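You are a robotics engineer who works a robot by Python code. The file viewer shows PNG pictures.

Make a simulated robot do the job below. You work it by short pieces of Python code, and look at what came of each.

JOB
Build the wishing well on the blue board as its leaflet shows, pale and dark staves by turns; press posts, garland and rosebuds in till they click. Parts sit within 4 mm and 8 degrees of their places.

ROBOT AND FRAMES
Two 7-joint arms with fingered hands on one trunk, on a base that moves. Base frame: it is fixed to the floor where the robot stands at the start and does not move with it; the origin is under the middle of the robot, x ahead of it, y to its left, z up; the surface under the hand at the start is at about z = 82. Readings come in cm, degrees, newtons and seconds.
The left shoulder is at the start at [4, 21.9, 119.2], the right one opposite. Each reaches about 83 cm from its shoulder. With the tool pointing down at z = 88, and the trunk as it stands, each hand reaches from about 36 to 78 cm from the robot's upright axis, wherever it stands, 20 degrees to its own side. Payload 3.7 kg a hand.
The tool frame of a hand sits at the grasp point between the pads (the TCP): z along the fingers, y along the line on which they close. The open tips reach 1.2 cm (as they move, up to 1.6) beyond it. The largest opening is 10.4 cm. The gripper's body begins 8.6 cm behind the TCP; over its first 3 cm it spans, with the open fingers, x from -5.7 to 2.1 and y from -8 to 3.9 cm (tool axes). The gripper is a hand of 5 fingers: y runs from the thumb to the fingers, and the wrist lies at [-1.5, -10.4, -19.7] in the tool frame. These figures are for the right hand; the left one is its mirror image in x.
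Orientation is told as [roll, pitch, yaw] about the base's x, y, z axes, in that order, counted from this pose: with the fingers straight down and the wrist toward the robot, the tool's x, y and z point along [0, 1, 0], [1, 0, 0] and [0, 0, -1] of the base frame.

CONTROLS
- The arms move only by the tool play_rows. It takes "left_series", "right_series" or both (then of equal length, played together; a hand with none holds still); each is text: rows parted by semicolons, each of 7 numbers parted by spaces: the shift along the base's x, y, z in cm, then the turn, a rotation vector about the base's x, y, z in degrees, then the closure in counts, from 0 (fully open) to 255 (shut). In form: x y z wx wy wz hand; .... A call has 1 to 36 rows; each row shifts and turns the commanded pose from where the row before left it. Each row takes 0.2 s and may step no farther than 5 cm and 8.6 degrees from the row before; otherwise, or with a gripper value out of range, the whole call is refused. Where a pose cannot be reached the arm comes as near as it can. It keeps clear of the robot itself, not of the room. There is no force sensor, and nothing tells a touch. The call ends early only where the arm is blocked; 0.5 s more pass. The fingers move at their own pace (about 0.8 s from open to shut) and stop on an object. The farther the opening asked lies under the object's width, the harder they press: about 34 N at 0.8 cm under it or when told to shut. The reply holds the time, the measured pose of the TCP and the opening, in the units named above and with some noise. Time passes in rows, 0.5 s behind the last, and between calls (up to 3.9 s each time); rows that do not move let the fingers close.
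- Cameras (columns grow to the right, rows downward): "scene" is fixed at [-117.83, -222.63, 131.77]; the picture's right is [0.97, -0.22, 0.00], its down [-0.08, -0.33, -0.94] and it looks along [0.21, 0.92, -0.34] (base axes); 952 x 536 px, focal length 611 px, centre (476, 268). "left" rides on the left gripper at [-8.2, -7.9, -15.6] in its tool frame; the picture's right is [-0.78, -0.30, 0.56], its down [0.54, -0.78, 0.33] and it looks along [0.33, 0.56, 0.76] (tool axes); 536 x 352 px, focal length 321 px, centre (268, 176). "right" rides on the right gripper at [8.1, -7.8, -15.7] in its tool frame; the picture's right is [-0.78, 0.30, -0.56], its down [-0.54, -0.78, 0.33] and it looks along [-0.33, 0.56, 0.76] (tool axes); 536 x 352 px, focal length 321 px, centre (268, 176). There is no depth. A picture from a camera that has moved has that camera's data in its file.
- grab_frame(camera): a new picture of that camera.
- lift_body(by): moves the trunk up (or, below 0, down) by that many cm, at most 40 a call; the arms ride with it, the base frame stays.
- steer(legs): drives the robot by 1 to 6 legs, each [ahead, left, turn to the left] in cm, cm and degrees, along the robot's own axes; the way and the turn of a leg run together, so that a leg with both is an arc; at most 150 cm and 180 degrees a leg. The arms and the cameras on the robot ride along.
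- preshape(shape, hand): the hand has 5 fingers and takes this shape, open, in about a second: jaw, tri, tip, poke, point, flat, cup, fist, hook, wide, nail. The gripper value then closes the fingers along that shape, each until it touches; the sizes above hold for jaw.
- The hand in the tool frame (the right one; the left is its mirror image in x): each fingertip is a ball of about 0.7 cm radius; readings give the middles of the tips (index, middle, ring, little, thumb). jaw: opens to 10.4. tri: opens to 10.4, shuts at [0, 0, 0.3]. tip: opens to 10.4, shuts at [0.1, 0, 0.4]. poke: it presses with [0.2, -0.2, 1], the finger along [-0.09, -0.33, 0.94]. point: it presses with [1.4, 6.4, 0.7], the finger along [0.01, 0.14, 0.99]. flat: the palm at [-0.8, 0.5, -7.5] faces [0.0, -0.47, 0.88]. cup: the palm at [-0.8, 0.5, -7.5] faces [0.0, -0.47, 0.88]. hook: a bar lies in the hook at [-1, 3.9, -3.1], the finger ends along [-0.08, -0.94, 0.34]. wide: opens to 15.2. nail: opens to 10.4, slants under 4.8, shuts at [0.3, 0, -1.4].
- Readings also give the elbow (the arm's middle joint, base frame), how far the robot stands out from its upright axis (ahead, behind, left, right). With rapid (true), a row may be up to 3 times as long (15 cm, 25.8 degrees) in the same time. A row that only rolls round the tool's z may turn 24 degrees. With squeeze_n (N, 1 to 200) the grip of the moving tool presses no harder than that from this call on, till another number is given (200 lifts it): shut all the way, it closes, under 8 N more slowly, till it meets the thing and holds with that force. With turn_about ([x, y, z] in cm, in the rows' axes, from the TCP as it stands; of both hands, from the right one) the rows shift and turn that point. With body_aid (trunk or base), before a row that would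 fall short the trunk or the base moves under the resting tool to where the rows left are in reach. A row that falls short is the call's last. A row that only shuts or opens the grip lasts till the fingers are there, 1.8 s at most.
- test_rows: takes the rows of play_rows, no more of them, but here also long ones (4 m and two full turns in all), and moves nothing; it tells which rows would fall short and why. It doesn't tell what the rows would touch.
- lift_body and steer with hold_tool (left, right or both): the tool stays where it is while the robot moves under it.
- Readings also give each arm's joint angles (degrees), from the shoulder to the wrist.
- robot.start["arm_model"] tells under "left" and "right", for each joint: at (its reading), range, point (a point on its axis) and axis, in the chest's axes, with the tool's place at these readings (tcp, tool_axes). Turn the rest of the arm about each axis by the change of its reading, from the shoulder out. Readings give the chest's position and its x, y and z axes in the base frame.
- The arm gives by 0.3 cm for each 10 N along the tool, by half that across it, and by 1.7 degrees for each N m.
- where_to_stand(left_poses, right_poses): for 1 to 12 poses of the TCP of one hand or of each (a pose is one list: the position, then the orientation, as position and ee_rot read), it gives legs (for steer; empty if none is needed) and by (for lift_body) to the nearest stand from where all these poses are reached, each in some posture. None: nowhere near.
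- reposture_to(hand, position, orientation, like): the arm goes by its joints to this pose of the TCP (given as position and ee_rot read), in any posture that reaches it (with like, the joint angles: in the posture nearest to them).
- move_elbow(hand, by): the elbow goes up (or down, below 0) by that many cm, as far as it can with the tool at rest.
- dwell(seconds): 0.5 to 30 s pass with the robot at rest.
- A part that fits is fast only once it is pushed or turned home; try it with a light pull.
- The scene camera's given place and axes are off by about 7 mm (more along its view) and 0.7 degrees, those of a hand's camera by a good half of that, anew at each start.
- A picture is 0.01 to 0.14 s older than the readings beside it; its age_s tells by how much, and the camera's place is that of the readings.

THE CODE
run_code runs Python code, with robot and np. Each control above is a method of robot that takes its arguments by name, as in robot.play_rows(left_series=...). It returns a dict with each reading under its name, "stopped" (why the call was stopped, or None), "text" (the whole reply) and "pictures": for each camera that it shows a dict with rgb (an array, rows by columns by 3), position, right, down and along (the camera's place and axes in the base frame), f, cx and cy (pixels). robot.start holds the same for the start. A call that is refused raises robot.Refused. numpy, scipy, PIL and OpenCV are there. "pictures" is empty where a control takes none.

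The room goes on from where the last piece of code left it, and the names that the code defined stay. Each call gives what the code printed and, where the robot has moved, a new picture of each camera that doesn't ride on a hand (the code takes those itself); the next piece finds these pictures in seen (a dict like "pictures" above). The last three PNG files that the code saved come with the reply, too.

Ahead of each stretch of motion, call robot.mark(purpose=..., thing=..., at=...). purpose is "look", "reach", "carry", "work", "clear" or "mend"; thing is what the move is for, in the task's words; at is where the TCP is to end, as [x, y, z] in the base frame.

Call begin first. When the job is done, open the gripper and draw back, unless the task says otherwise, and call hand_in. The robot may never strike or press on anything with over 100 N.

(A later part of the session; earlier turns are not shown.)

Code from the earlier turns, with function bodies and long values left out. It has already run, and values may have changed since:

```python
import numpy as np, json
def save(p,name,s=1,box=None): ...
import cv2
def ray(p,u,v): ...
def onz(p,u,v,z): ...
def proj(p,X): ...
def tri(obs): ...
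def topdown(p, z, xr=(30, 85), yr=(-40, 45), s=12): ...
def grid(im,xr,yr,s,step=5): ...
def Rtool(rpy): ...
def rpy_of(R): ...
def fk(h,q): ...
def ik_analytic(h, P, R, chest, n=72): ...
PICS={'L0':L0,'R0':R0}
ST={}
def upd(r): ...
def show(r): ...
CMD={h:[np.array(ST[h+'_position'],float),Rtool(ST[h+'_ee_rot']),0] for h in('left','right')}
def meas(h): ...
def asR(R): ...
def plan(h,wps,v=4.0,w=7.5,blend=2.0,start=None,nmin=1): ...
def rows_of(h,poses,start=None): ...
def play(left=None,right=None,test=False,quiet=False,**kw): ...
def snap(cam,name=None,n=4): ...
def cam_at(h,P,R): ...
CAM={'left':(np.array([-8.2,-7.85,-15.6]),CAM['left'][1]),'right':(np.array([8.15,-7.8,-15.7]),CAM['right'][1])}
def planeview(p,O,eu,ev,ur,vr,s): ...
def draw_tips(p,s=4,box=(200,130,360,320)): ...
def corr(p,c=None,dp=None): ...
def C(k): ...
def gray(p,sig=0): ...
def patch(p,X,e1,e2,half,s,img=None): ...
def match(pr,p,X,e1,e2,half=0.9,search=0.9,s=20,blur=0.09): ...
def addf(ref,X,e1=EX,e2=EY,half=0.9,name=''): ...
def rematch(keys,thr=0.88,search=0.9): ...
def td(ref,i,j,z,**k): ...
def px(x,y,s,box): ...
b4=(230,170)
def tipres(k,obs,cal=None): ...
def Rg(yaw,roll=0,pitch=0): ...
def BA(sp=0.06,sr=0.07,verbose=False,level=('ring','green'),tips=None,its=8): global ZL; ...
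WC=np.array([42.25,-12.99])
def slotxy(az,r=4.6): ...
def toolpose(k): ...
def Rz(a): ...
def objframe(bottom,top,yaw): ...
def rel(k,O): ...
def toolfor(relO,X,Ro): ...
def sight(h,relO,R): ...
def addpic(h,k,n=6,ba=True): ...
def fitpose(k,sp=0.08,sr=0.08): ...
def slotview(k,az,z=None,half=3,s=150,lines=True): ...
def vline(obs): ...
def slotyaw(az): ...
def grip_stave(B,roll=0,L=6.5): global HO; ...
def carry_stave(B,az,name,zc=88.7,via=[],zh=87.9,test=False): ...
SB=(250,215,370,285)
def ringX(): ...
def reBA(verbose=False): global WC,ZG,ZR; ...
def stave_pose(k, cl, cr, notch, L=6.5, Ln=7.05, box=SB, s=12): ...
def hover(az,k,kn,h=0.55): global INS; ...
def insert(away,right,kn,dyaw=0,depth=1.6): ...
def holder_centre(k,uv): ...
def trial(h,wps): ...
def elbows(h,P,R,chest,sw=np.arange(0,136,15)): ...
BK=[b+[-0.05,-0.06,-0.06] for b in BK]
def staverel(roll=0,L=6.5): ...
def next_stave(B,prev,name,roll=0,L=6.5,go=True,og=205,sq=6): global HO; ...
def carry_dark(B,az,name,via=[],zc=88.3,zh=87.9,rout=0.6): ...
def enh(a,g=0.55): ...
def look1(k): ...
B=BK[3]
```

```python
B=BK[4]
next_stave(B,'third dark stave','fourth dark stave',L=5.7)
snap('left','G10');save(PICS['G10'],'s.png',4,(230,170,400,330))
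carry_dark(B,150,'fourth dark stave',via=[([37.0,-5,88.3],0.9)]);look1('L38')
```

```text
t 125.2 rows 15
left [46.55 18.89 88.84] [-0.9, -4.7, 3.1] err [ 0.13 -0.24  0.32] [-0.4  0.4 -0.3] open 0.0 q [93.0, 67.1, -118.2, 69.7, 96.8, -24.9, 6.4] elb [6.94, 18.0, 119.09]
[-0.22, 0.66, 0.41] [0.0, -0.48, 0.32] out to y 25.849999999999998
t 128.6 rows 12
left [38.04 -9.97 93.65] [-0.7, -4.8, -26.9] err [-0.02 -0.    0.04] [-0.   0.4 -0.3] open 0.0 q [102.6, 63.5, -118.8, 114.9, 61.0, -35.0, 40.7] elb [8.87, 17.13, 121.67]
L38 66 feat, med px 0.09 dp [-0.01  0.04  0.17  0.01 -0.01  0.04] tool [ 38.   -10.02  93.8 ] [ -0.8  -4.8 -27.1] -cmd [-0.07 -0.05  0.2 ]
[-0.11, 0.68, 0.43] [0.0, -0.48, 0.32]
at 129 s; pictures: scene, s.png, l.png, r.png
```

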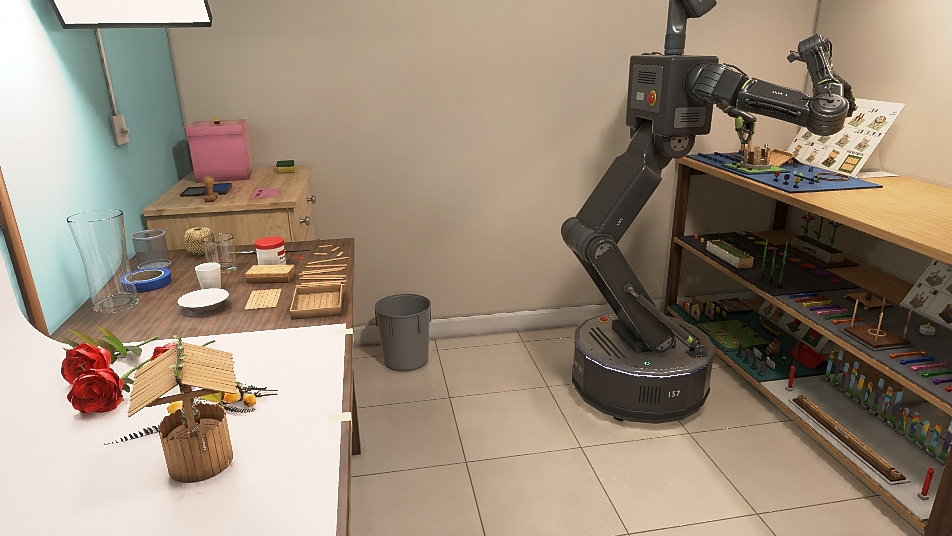

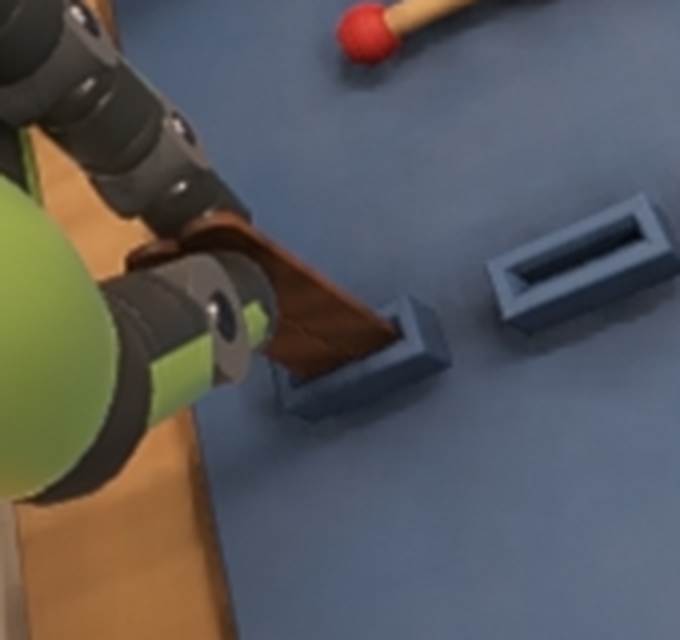

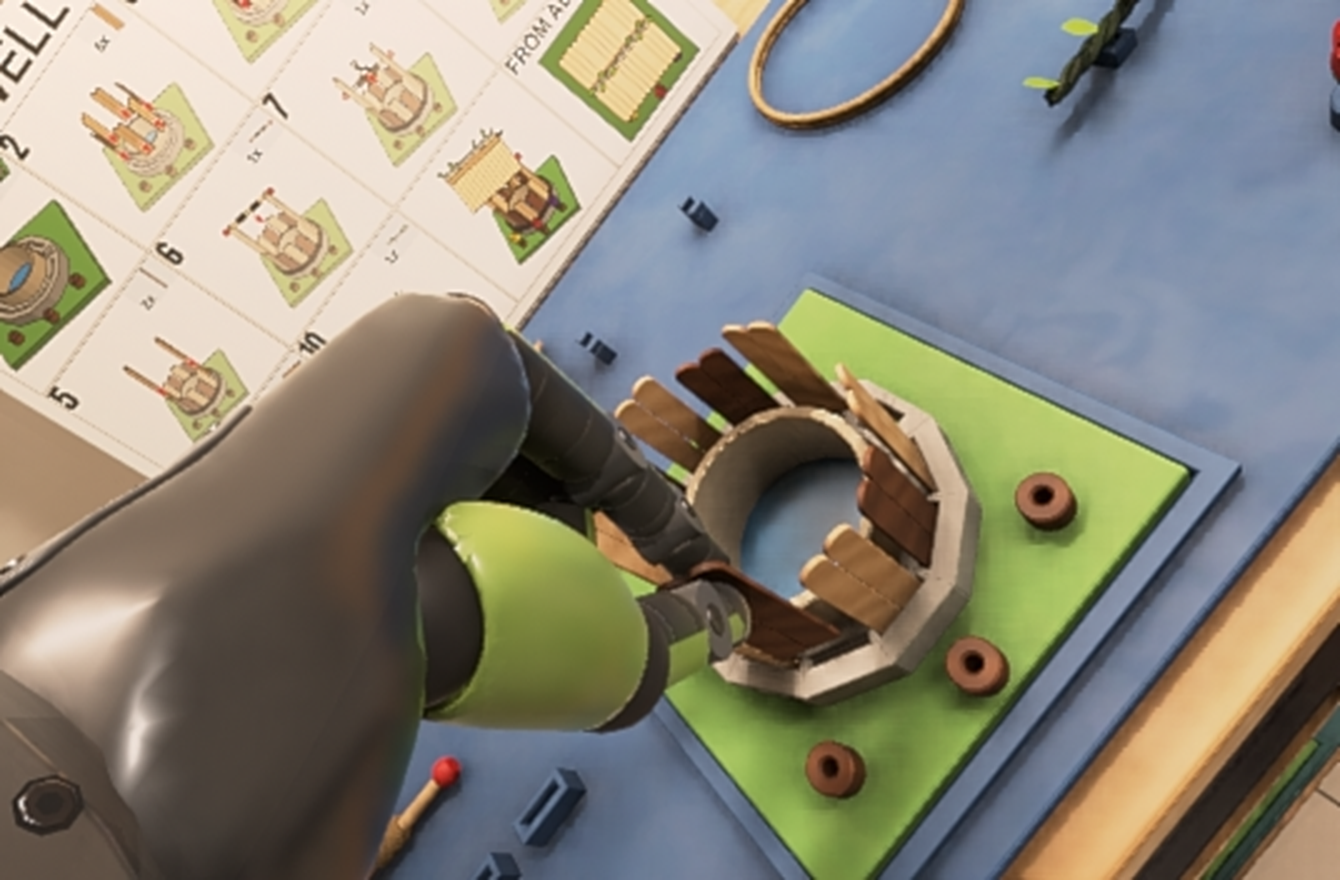

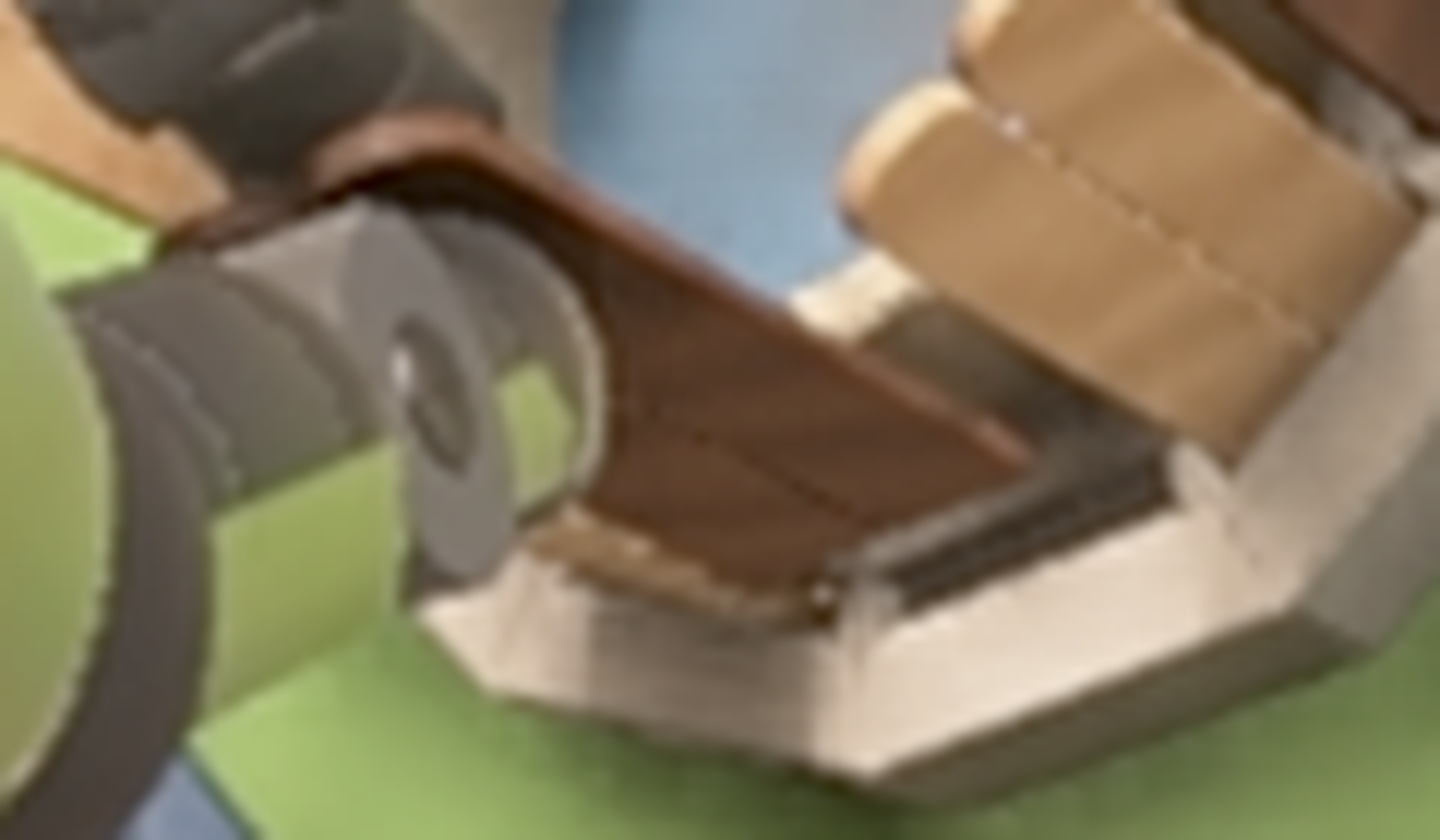

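```python
HO=staverel(0,5.9)
HO=stave_pose('L38',(757,594),(1045,472),(303,187),Ln=6.25)
hover(150,'L38','L39',h=0.65)
save(enh(slotview('L39',150),.7),'l.png');save(enh(PICS['L39']['rgb'],.7),'r.png',12,SB)
```

```text
foot [ 38.01 -10.11  87.9 ] w 1.98 yaw -32.4 lean(n,e) 2.2 0.1 rel [ 0.01 -0.44  5.89] top rel [-0.09  0.32 -0.32]
t 129.4 rows 2
left [ 38.08 -10.26  91.58] [-0.7, -7.3, -27.0] err [ 0.11 -0.14 -0.13] [-0.   0.  -0.4] open 0.0 q [97.6, 63.9, -117.6, 114.9, 52.2, -32.0, 46.0] elb [8.58, 17.22, 120.61]
L39 69 feat, med px 0.10 dp [ 0.1  -0.06  0.42  0.13  0.65  0.01] tool [ 38.   -10.09  91.82] [ -0.9  -6.5 -27. ] -cmd [0.03 0.03 0.11]
predicted correction: away -0.01 right 0.09, dz 0.09
at 129 s; pictures: scene, l.png, r.png
```

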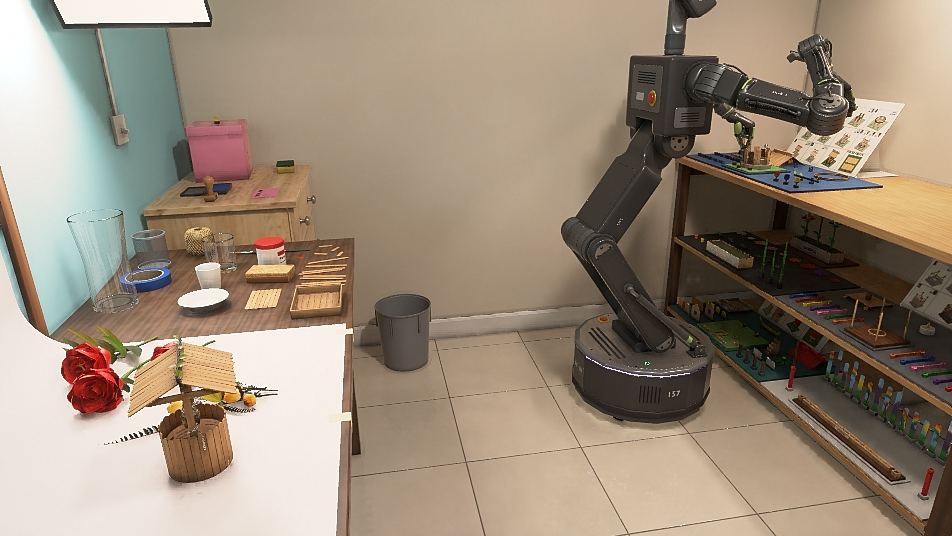

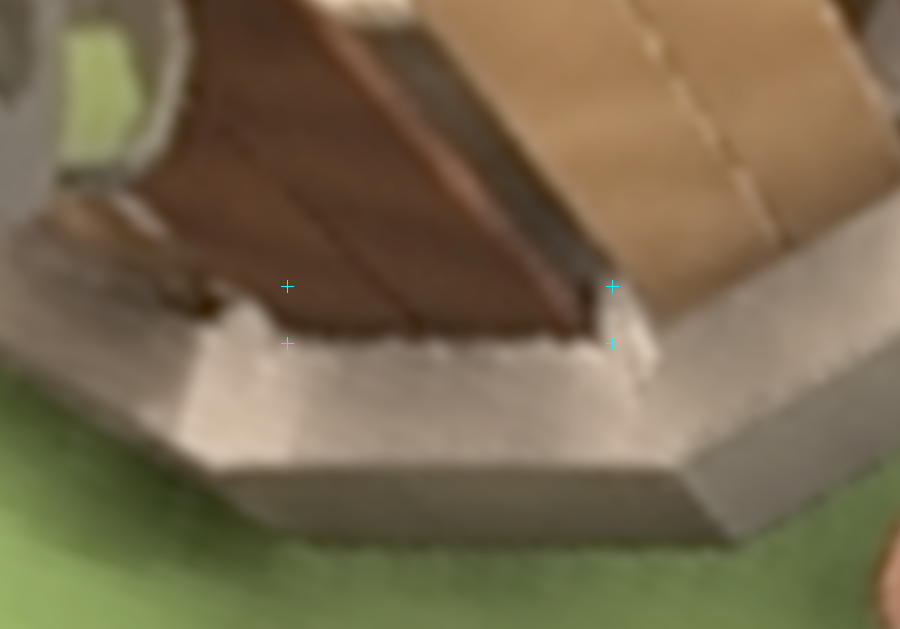

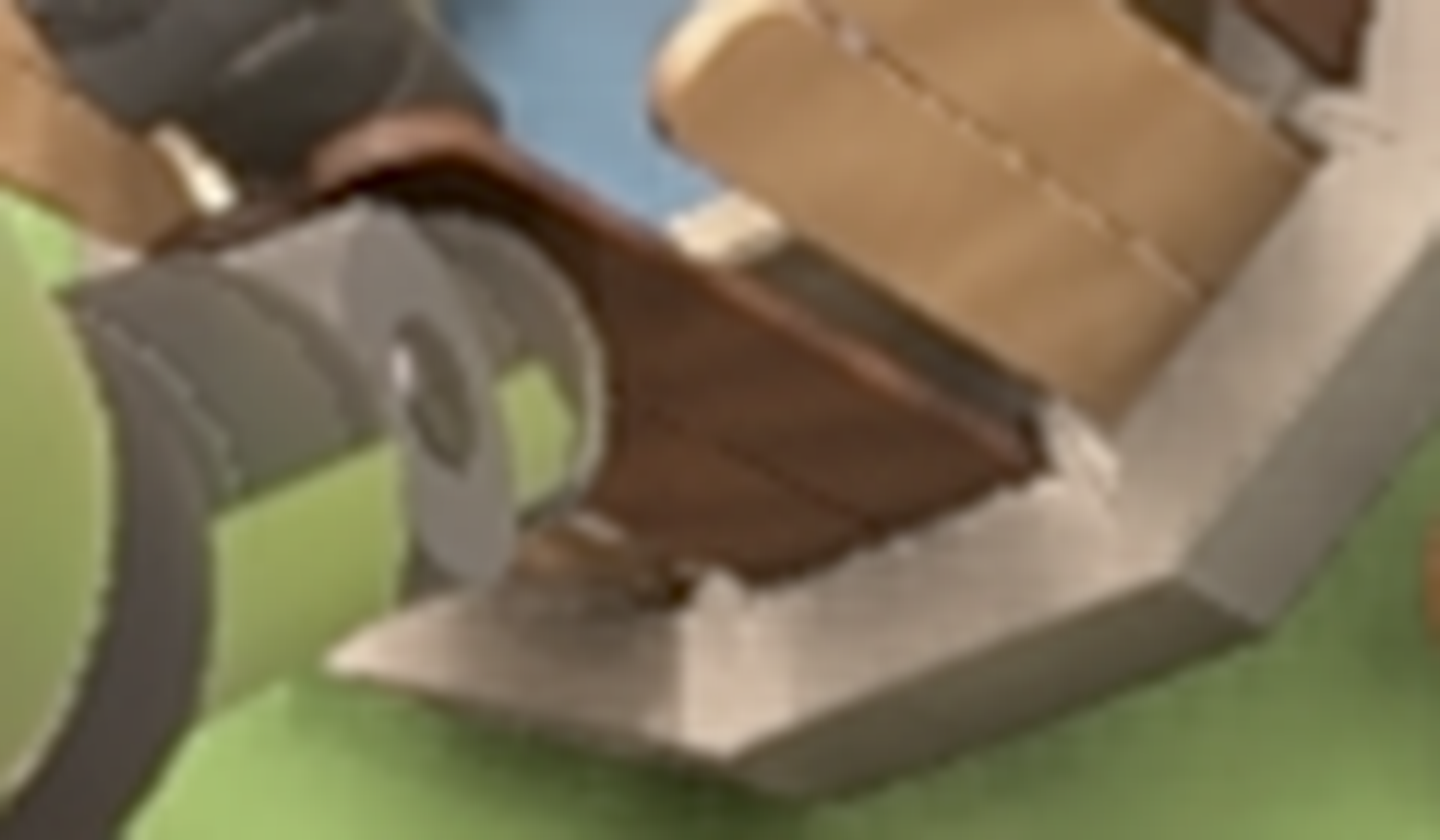

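```python
addpic('left','L39b')
save(enh(slotview('L39b',150),.7),'l.png');save(enh(PICS['L39b']['rgb'],.7),'r.png',12,SB)
```

```text
L39b 69 feat, med px 0.10 dp [ 0.1  -0.06  0.42  0.13  0.65  0.01] tool [ 38.   -10.09  91.82] [ -0.9  -6.5 -27. ] -cmd [0.03 0.03 0.11]
at 129 s; pictures: l.png, r.png
```

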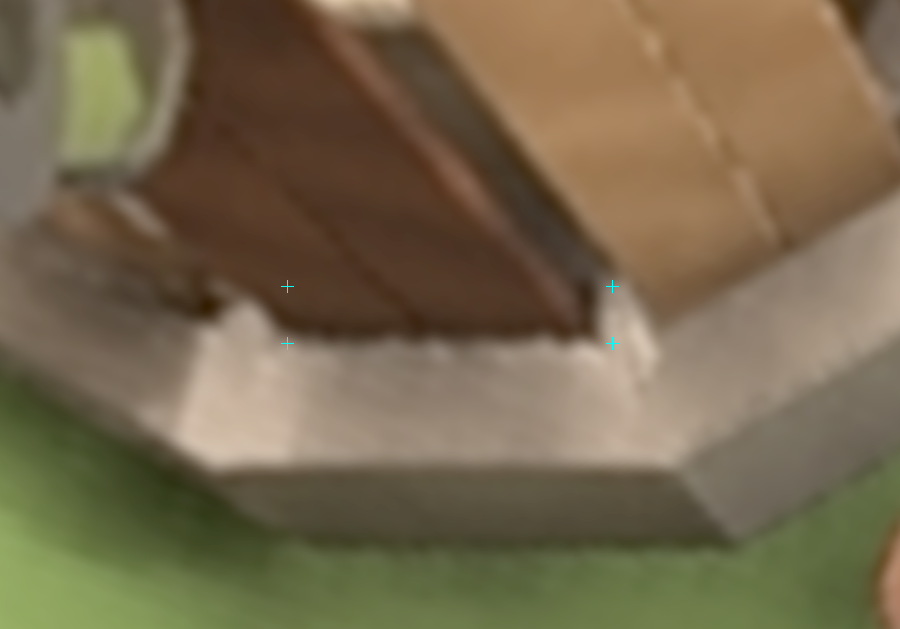

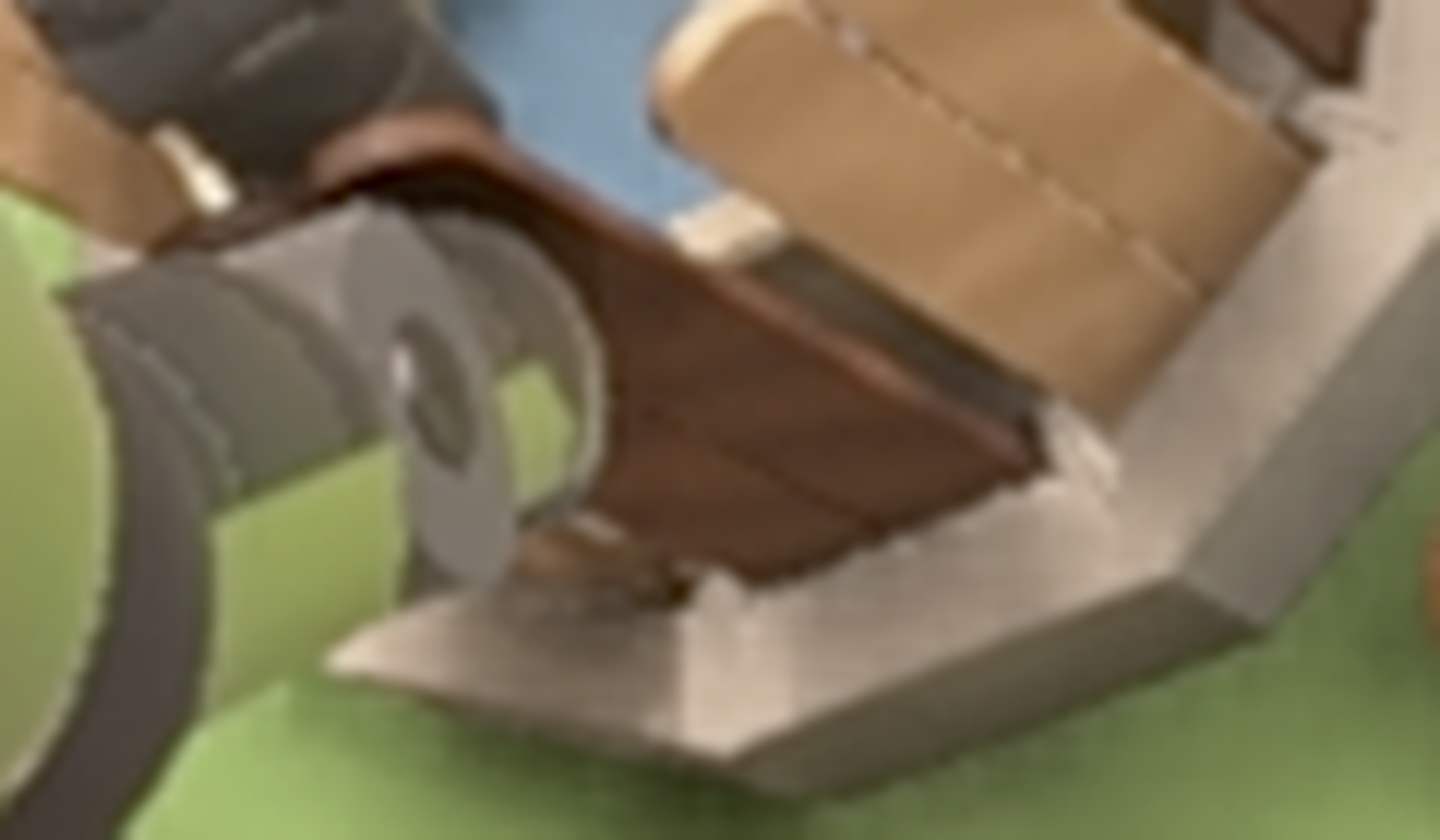

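```python
upd(robot.dwell(seconds=0.5));addpic('left','L39c')
save(enh(slotview('L39c',150),.7),'l.png')
```

```text
L39c 70 feat, med px 0.13 dp [ 0.02 -0.03  0.28 -0.    0.07 -0.03] tool [ 38.05 -10.12  91.8 ] [ -0.7  -7.1 -27.1] -cmd [ 0.09 -0.    0.09]
at 130 s; pictures: scene, l.png
```

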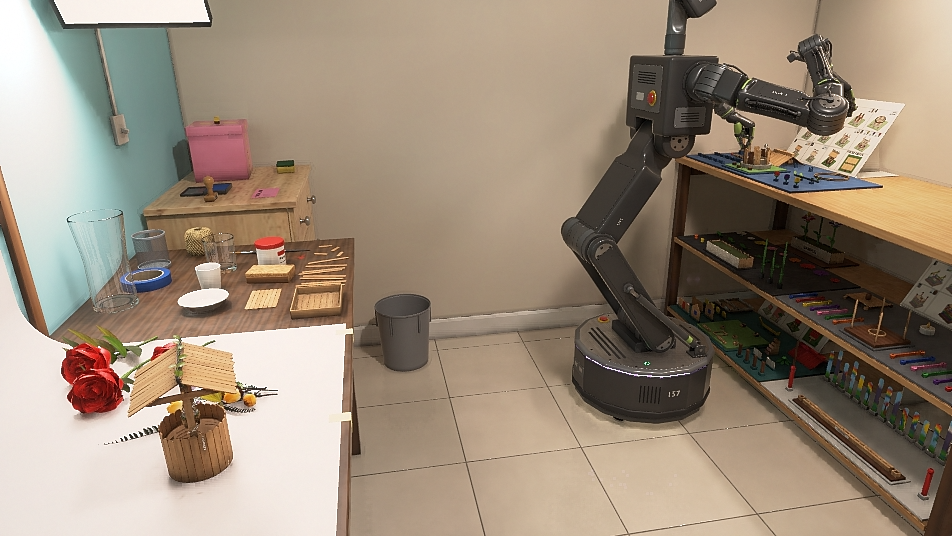

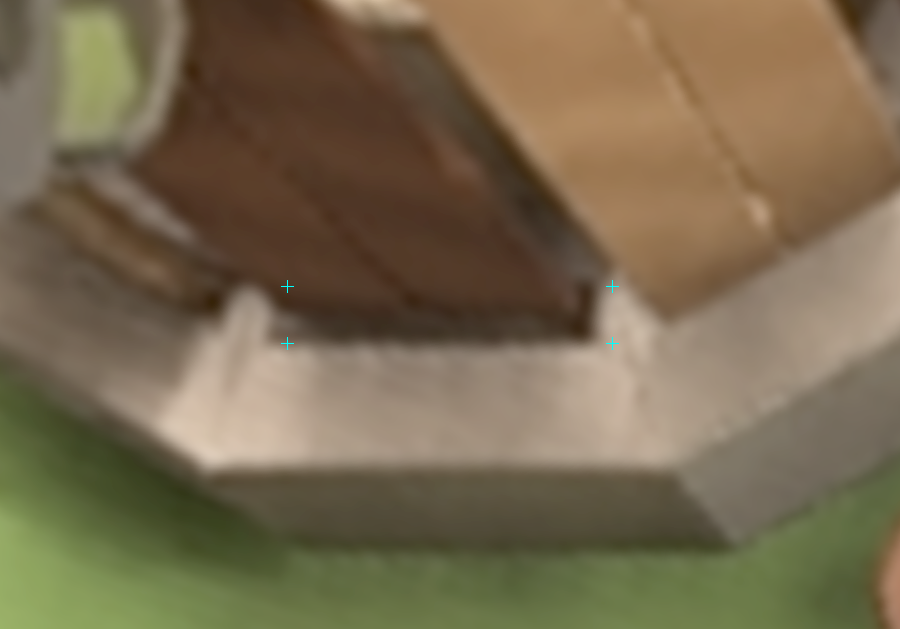

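```python
insert(-0.12,0.05,'L40',depth=1.55)
save(enh(slotview('L40',150),.7),'l.png');save(PICS['L40'],'r.png',2.5)
```

```text
t 131.3 rows 5
left [38.34 -9.95 89.65] [-0.7, -7.4, -27.0] err [0.17 0.09 0.05] [-0.1 -0.1 -0.4] open 0.0 q [95.9, 62.9, -119.2, 113.2, 48.2, -29.5, 49.1] elb [9.04, 16.92, 119.59]
L40 67 feat, med px 0.08 dp [ 0.01 -0.05  0.05 -0.08  0.07  0.02] tool [ 38.26 -10.06  89.79] [ -0.7  -7.3 -27.1] -cmd [ 0.09 -0.02  0.2 ]
[-0.11, 0.68, 0.43] [0.0, -0.48, 0.32]
at 131 s; pictures: scene, l.png, r.png
```

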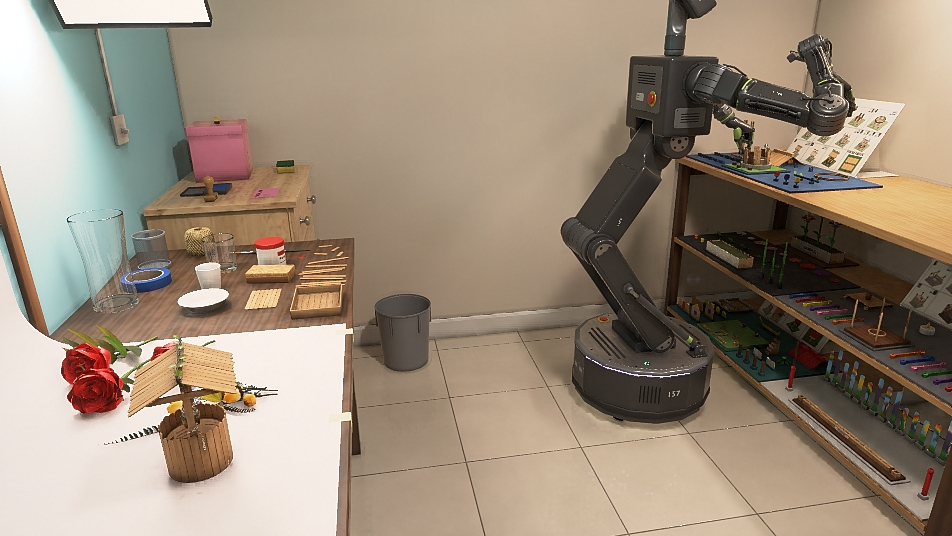

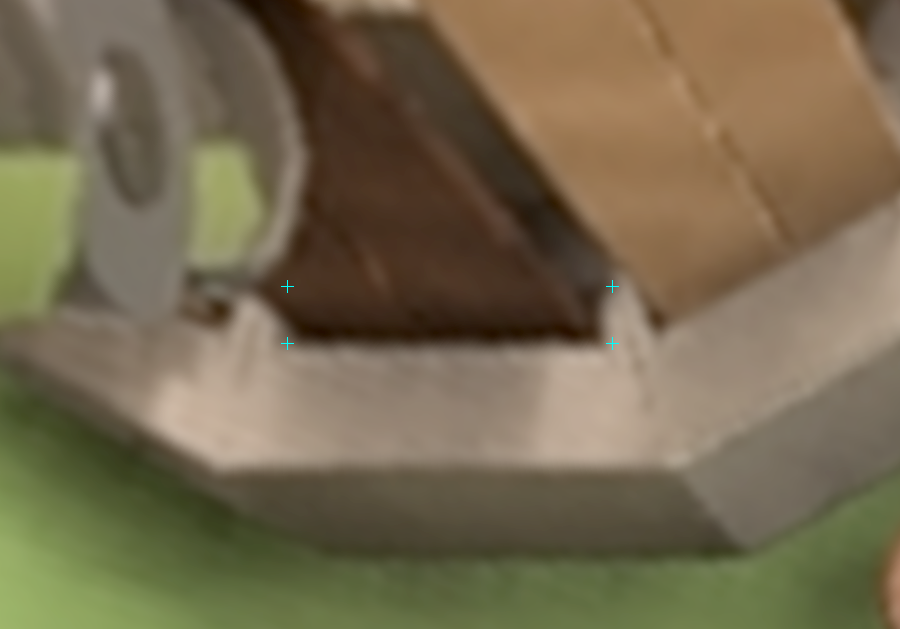

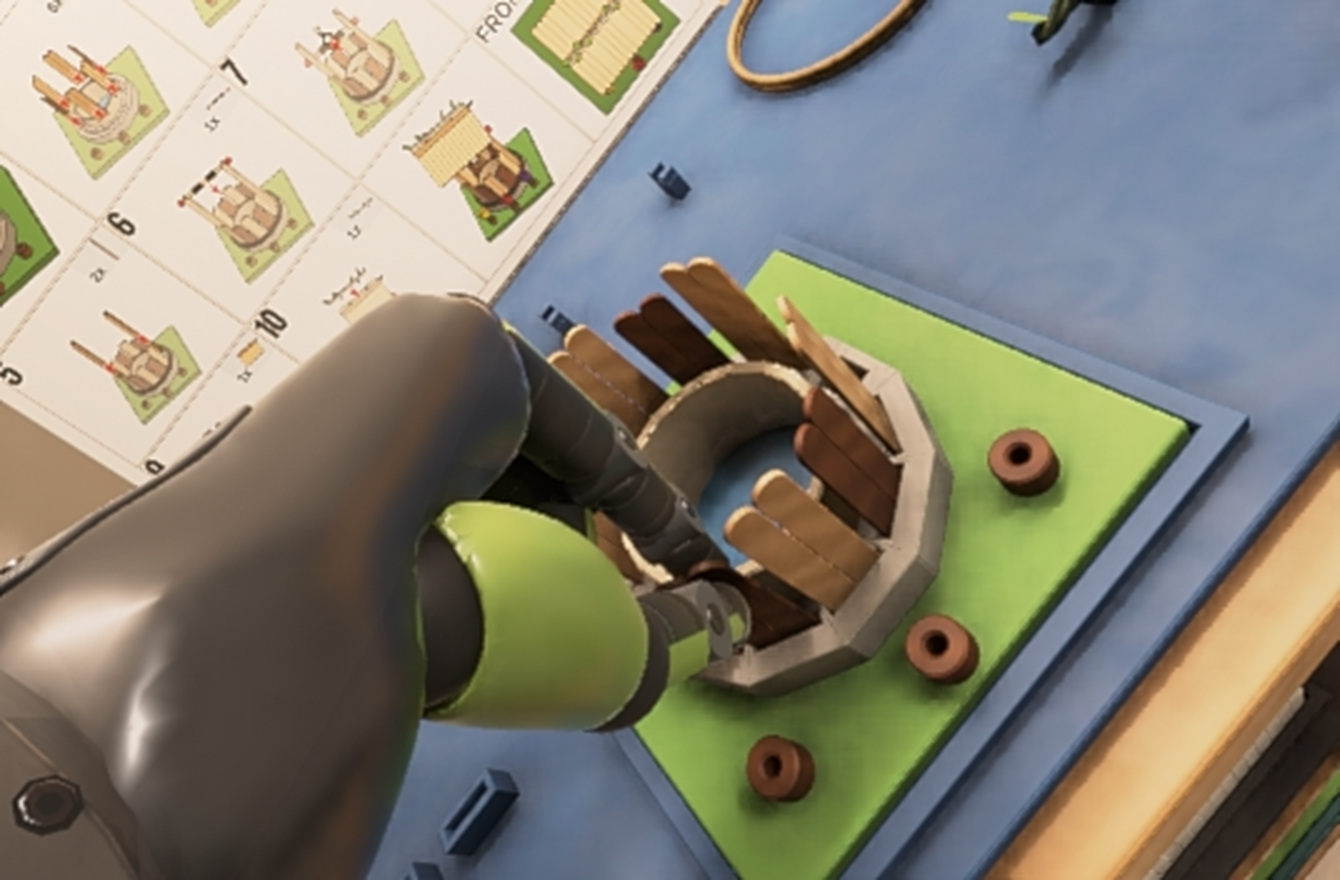

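```python
reBA()
save(PICS['L29'],'l.png',9,(310,5,450,120))
save(PICS['L6'],'r.png',10,(420,0,536,90))
xr=(51,67);yr=(-43,-27);s=45
save(np.hstack([grid(topdown(C(k),83.1,xr,yr,s),xr,yr,s,1) for k in('L11','R1')]),'s.png')
```

```text
median px 0.04 cal [-0.57 -0.05  0.12  0.27 -0.11  0.39 -0.02  0.1  -0.2   0.34 -0.12  0.33] 
sd [0.06 0.05 0.07 0.05 0.04 0.05 0.1  0.1  0.1  0.1  0.1  0.09] levels [85.34 83.71]
WC [ 42.42 -12.78] 85.34 [ 0.05 -0.01 -0.01]
at 131 s; pictures: l.png, r.png, s.png
```

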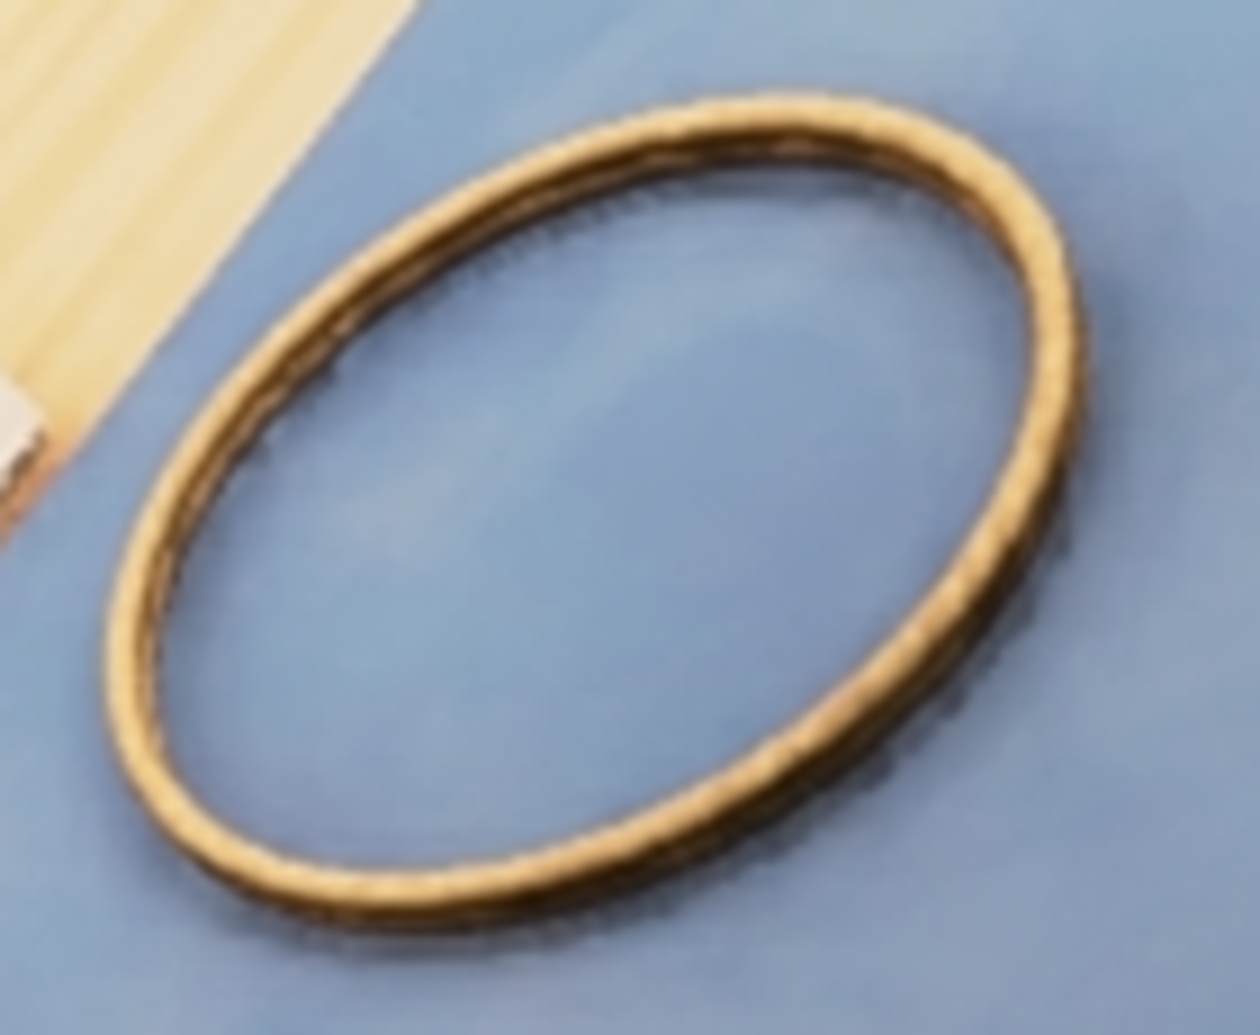

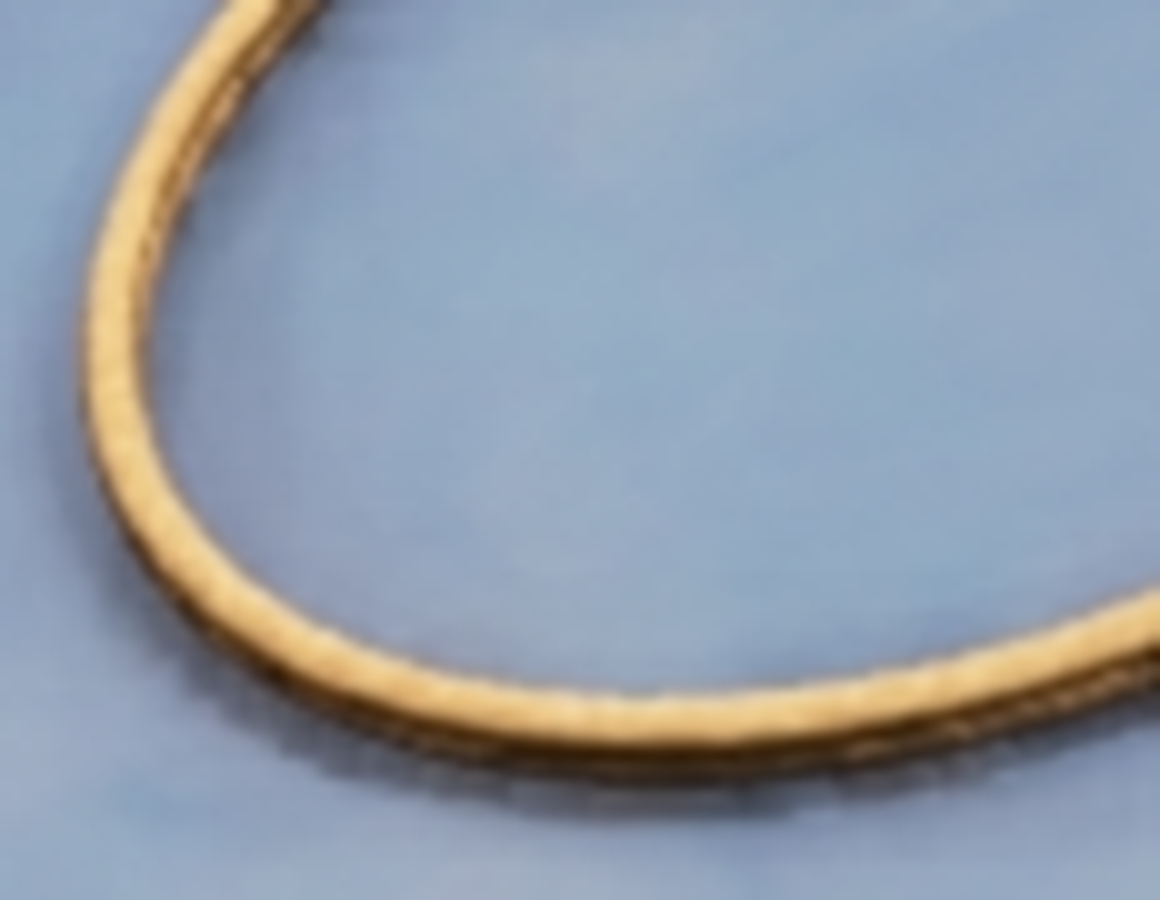

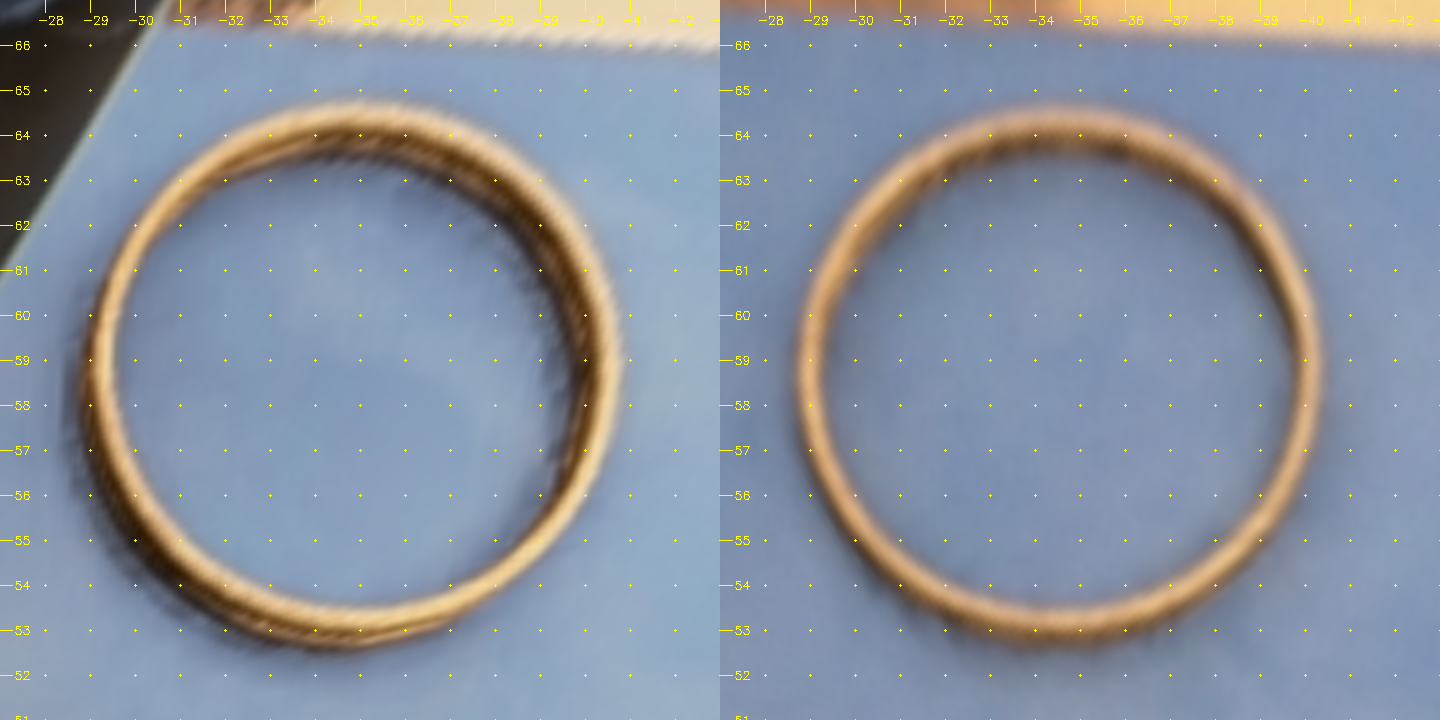

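```python
xr=(35,50);yr=(-20.3,-5.3);s=48
def circ(im,c,r,xr,yr,s,col=(0,255,255)):
    cv2.circle(im,(int((yr[1]-c[1])*s*16),int((xr[1]-c[0])*s*16)),int(r*s*16),col,1,cv2.LINE_AA,4);return im
ims=[]
for k in('L35','L38'):
    im=topdown(C(k),90.8,xr,yr,s)
    for az in range(0,360,30):
        c=slotxy(az);cv2.drawMarker(im,(int((yr[1]-c[1])*s),int((xr[1]-c[0])*s)),(0,255,255),cv2.MARKER_CROSS,10,1)
    ims.append(circ(im,WC,5.33,xr,yr,s))
save(np.hstack(ims),'l.png')
```

```text
at 131 s; pictures: l.png
```

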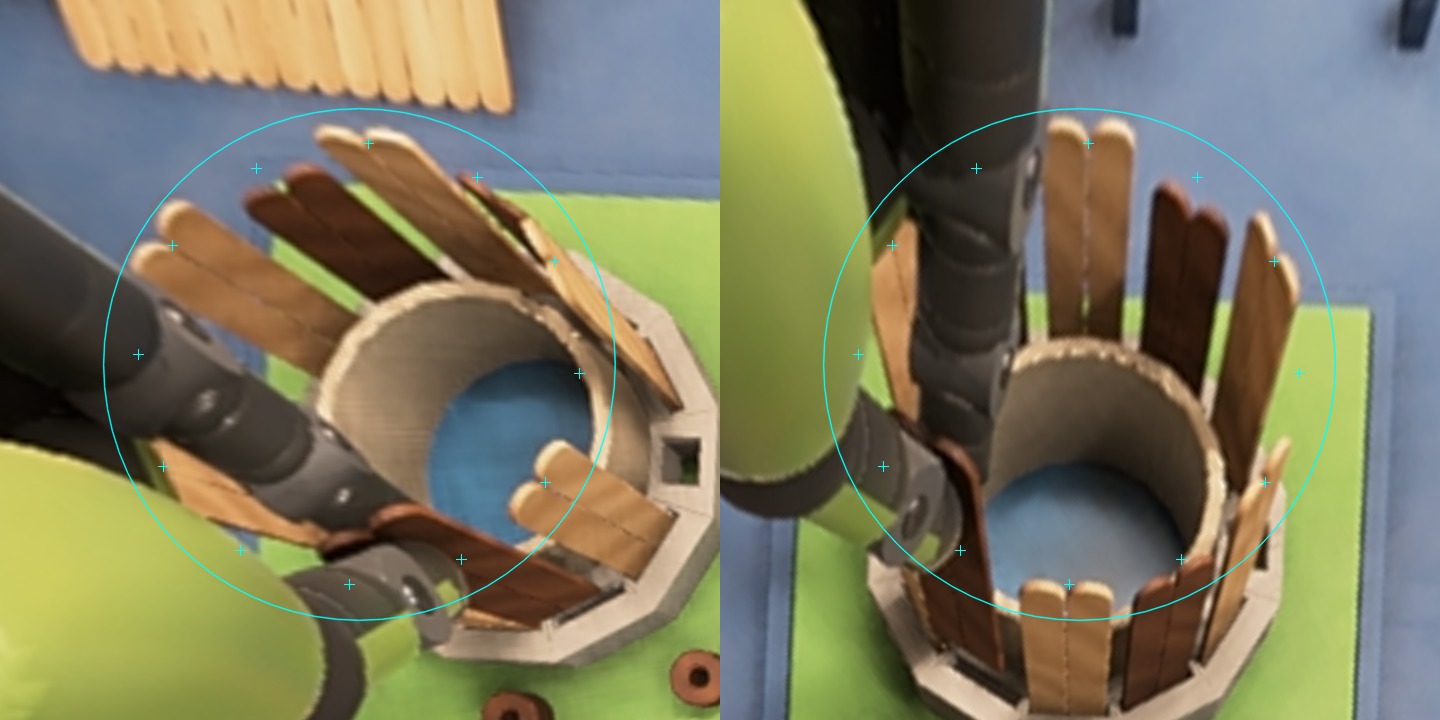

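```python
def toolcam(h):
    q=dict(position=CAM[h][0],right=CAM[h][1][:,0],down=CAM[h][1][:,1],along=CAM[h][1][:,2],f=321.2,cx=268,cy=176,cam=h);return corr(q)
def onx(q,u,v,x):
    o,d=ray(q,u,v);return o+d*(x-o[0])/d[0]
q=toolcam('left')
print('index tip',onx(q,*px(365,440,7,b4),-0.15),'DIP side cap',onx(q,*px(342,293,7,b4),-0.95),'PIP side cap',onx(q,*px(175,105,7,b4),-0.95))
print('thumb IP cap',onx(q,*px(412,600,7,b4),-1.0),'thumb MCP',onx(q,*px(150,720,7,b4),-0.3))
print('middle DIP/PIP cap',onx(q,*px(85,372,7,b4),0.2))
print(ST['chest position']);ch=np.array(ST['chest position'])
for P,y in[([53.05,-34.6,84],0),([54.6,-38.5,84],45),([42.2,-18.3,93],87.6),([42.2,-18.3,87],87.6)]:
    print(P,y,elbows('right',P,Rg(y),ch,sw=[0,30,60,90]))
def handmask(k,s=1): return PICS[k]['rgb']
```

```text
index tip [-0.15        0.35160783  0.35180426] DIP side cap [-0.95        1.03748015 -0.77843172] PIP side cap [-0.95        2.31777681 -2.4989567 ]
thumb IP cap [-1.         -1.89446757 -1.65832781] thumb MCP [-0.3        -2.77486719 -4.3119184 ]
middle DIP/PIP cap [ 0.2         0.34476097 -3.08003116]
[-10.91, -32.29, 118.99]
[53.05, -34.6, 84] 0 d 55 0:(y-46.0 z98 j65) 30:(y-52.0 z100 j66) 60:(y-56.0 z104 j61) 90:(y-57.1 z110 j53)
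[54.6, -38.5, 84] 45 d 58 0:(y-50.7 z101 j64) 30:(y-55.5 z102 j59) 60:(y-58.8 z106 j50) 90:(y-59.9 z111 j40)
[42.2, -18.3, 93] 87.6 d 57 0:(y-41.5 z104 j86) 30:(y-46.4 z106 j78) 60:(y-49.9 z110 j67) 90:(y-50.9 z115 j56)
[42.2, -18.3, 87] 87.6 d 58 0:(y-41.9 z102 j79) 30:(y-46.2 z104 j71) 60:(y-49.1 z107 j62) 90:(y-49.8 z112 j52)
at 131 s; pictures: none, as the robot has not moved
```

```python
CMD['right']=[np.array(ST['right_position'],float),Rtool(ST['right_ee_rot']),0];print(CMD['right'][0],ST['right_ee_rot'])
HC=np.array([58.58,-34.6]);gy=30
GP=HC-5.55*np.array([np.cos(np.radians(gy)),np.sin(np.radians(gy))])
robot.mark(purpose='reach',thing='hoop',at=[GP[0],GP[1],84])
upd(robot.preshape(shape='tip',hand='right'))
Pc,Rc,_=CMD['left'];up=Pc.copy();up[2]=94
robot.mark(purpose='clear',thing='fourth dark stave',at=list(up))
play(left=[[Pc,Rc,205]],quiet=True)
robot.mark(purpose='reach',thing='hoop',at=[GP[0],GP[1],84])
pl=plan('left',[(up,None,205,2.5),([43,3,98],Rg(-45),180)],blend=1.5)
pr=plan('right',[([GP[0]-1,GP[1]-1,91],Rg(gy),190),([GP[0],GP[1],87],Rg(gy),200,2.5)],blend=1.5)
play(left=pl,right=pr)
upd(robot.dwell(seconds=0.5))
addpic('left','L41');addpic('right','R2');save(PICS['L41'],'l.png',2.5);save(PICS['R2'],'r.png',2.5);print(ST['right_fingertips'])
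```

```text
[ 31.98 -56.28 108.91] [0.1, 0.1, -0.1]
t 137.2 rows 11
left [43.36  2.9  97.9 ] [-0.3, -0.2, -45.7] err [ 0.36 -0.1  -0.1 ] [-0.4  0.1 -0.7] open 2.78 q [102.2, 64.5, -109.6, 81.7, 119.2, -51.1, -39.0] elb [7.93, 17.61, 121.44]
right [ 53.67 -37.31  86.97] [0.0, 0.0, 29.9] err [-0.1   0.06 -0.03] [ 0.   0.  -0.1] open 1.97 q [61.9, 14.6, -58.9, 62.0, 49.5, -58.9, 9.3] elb [21.03, -60.85, 105.16]
L41 69 feat, med px 0.07 dp [ 0.07 -0.05 -0.01  0.03 -0.    0.01] tool [43.17  2.9  98.03] [ -0.4  -0.2 -45.7] -cmd [ 0.17 -0.1   0.03]
R2 10 feat, med px 0.04 dp [-0.09  0.19 -0.05  0.01  0.06  0.04] tool [ 53.5  -37.2   87.09] [ 0.  -0.  29.8] -cmd [-0.27  0.17  0.09]
[[-0.02, 1.84, 0.42], [-0.81, -0.36, -4.68], [-2.45, -0.73, -5.59], [-3.6, -0.79, -6.24], [0.0, -1.92, 0.32]]
at 138 s; pictures: scene, l.png, r.png
```

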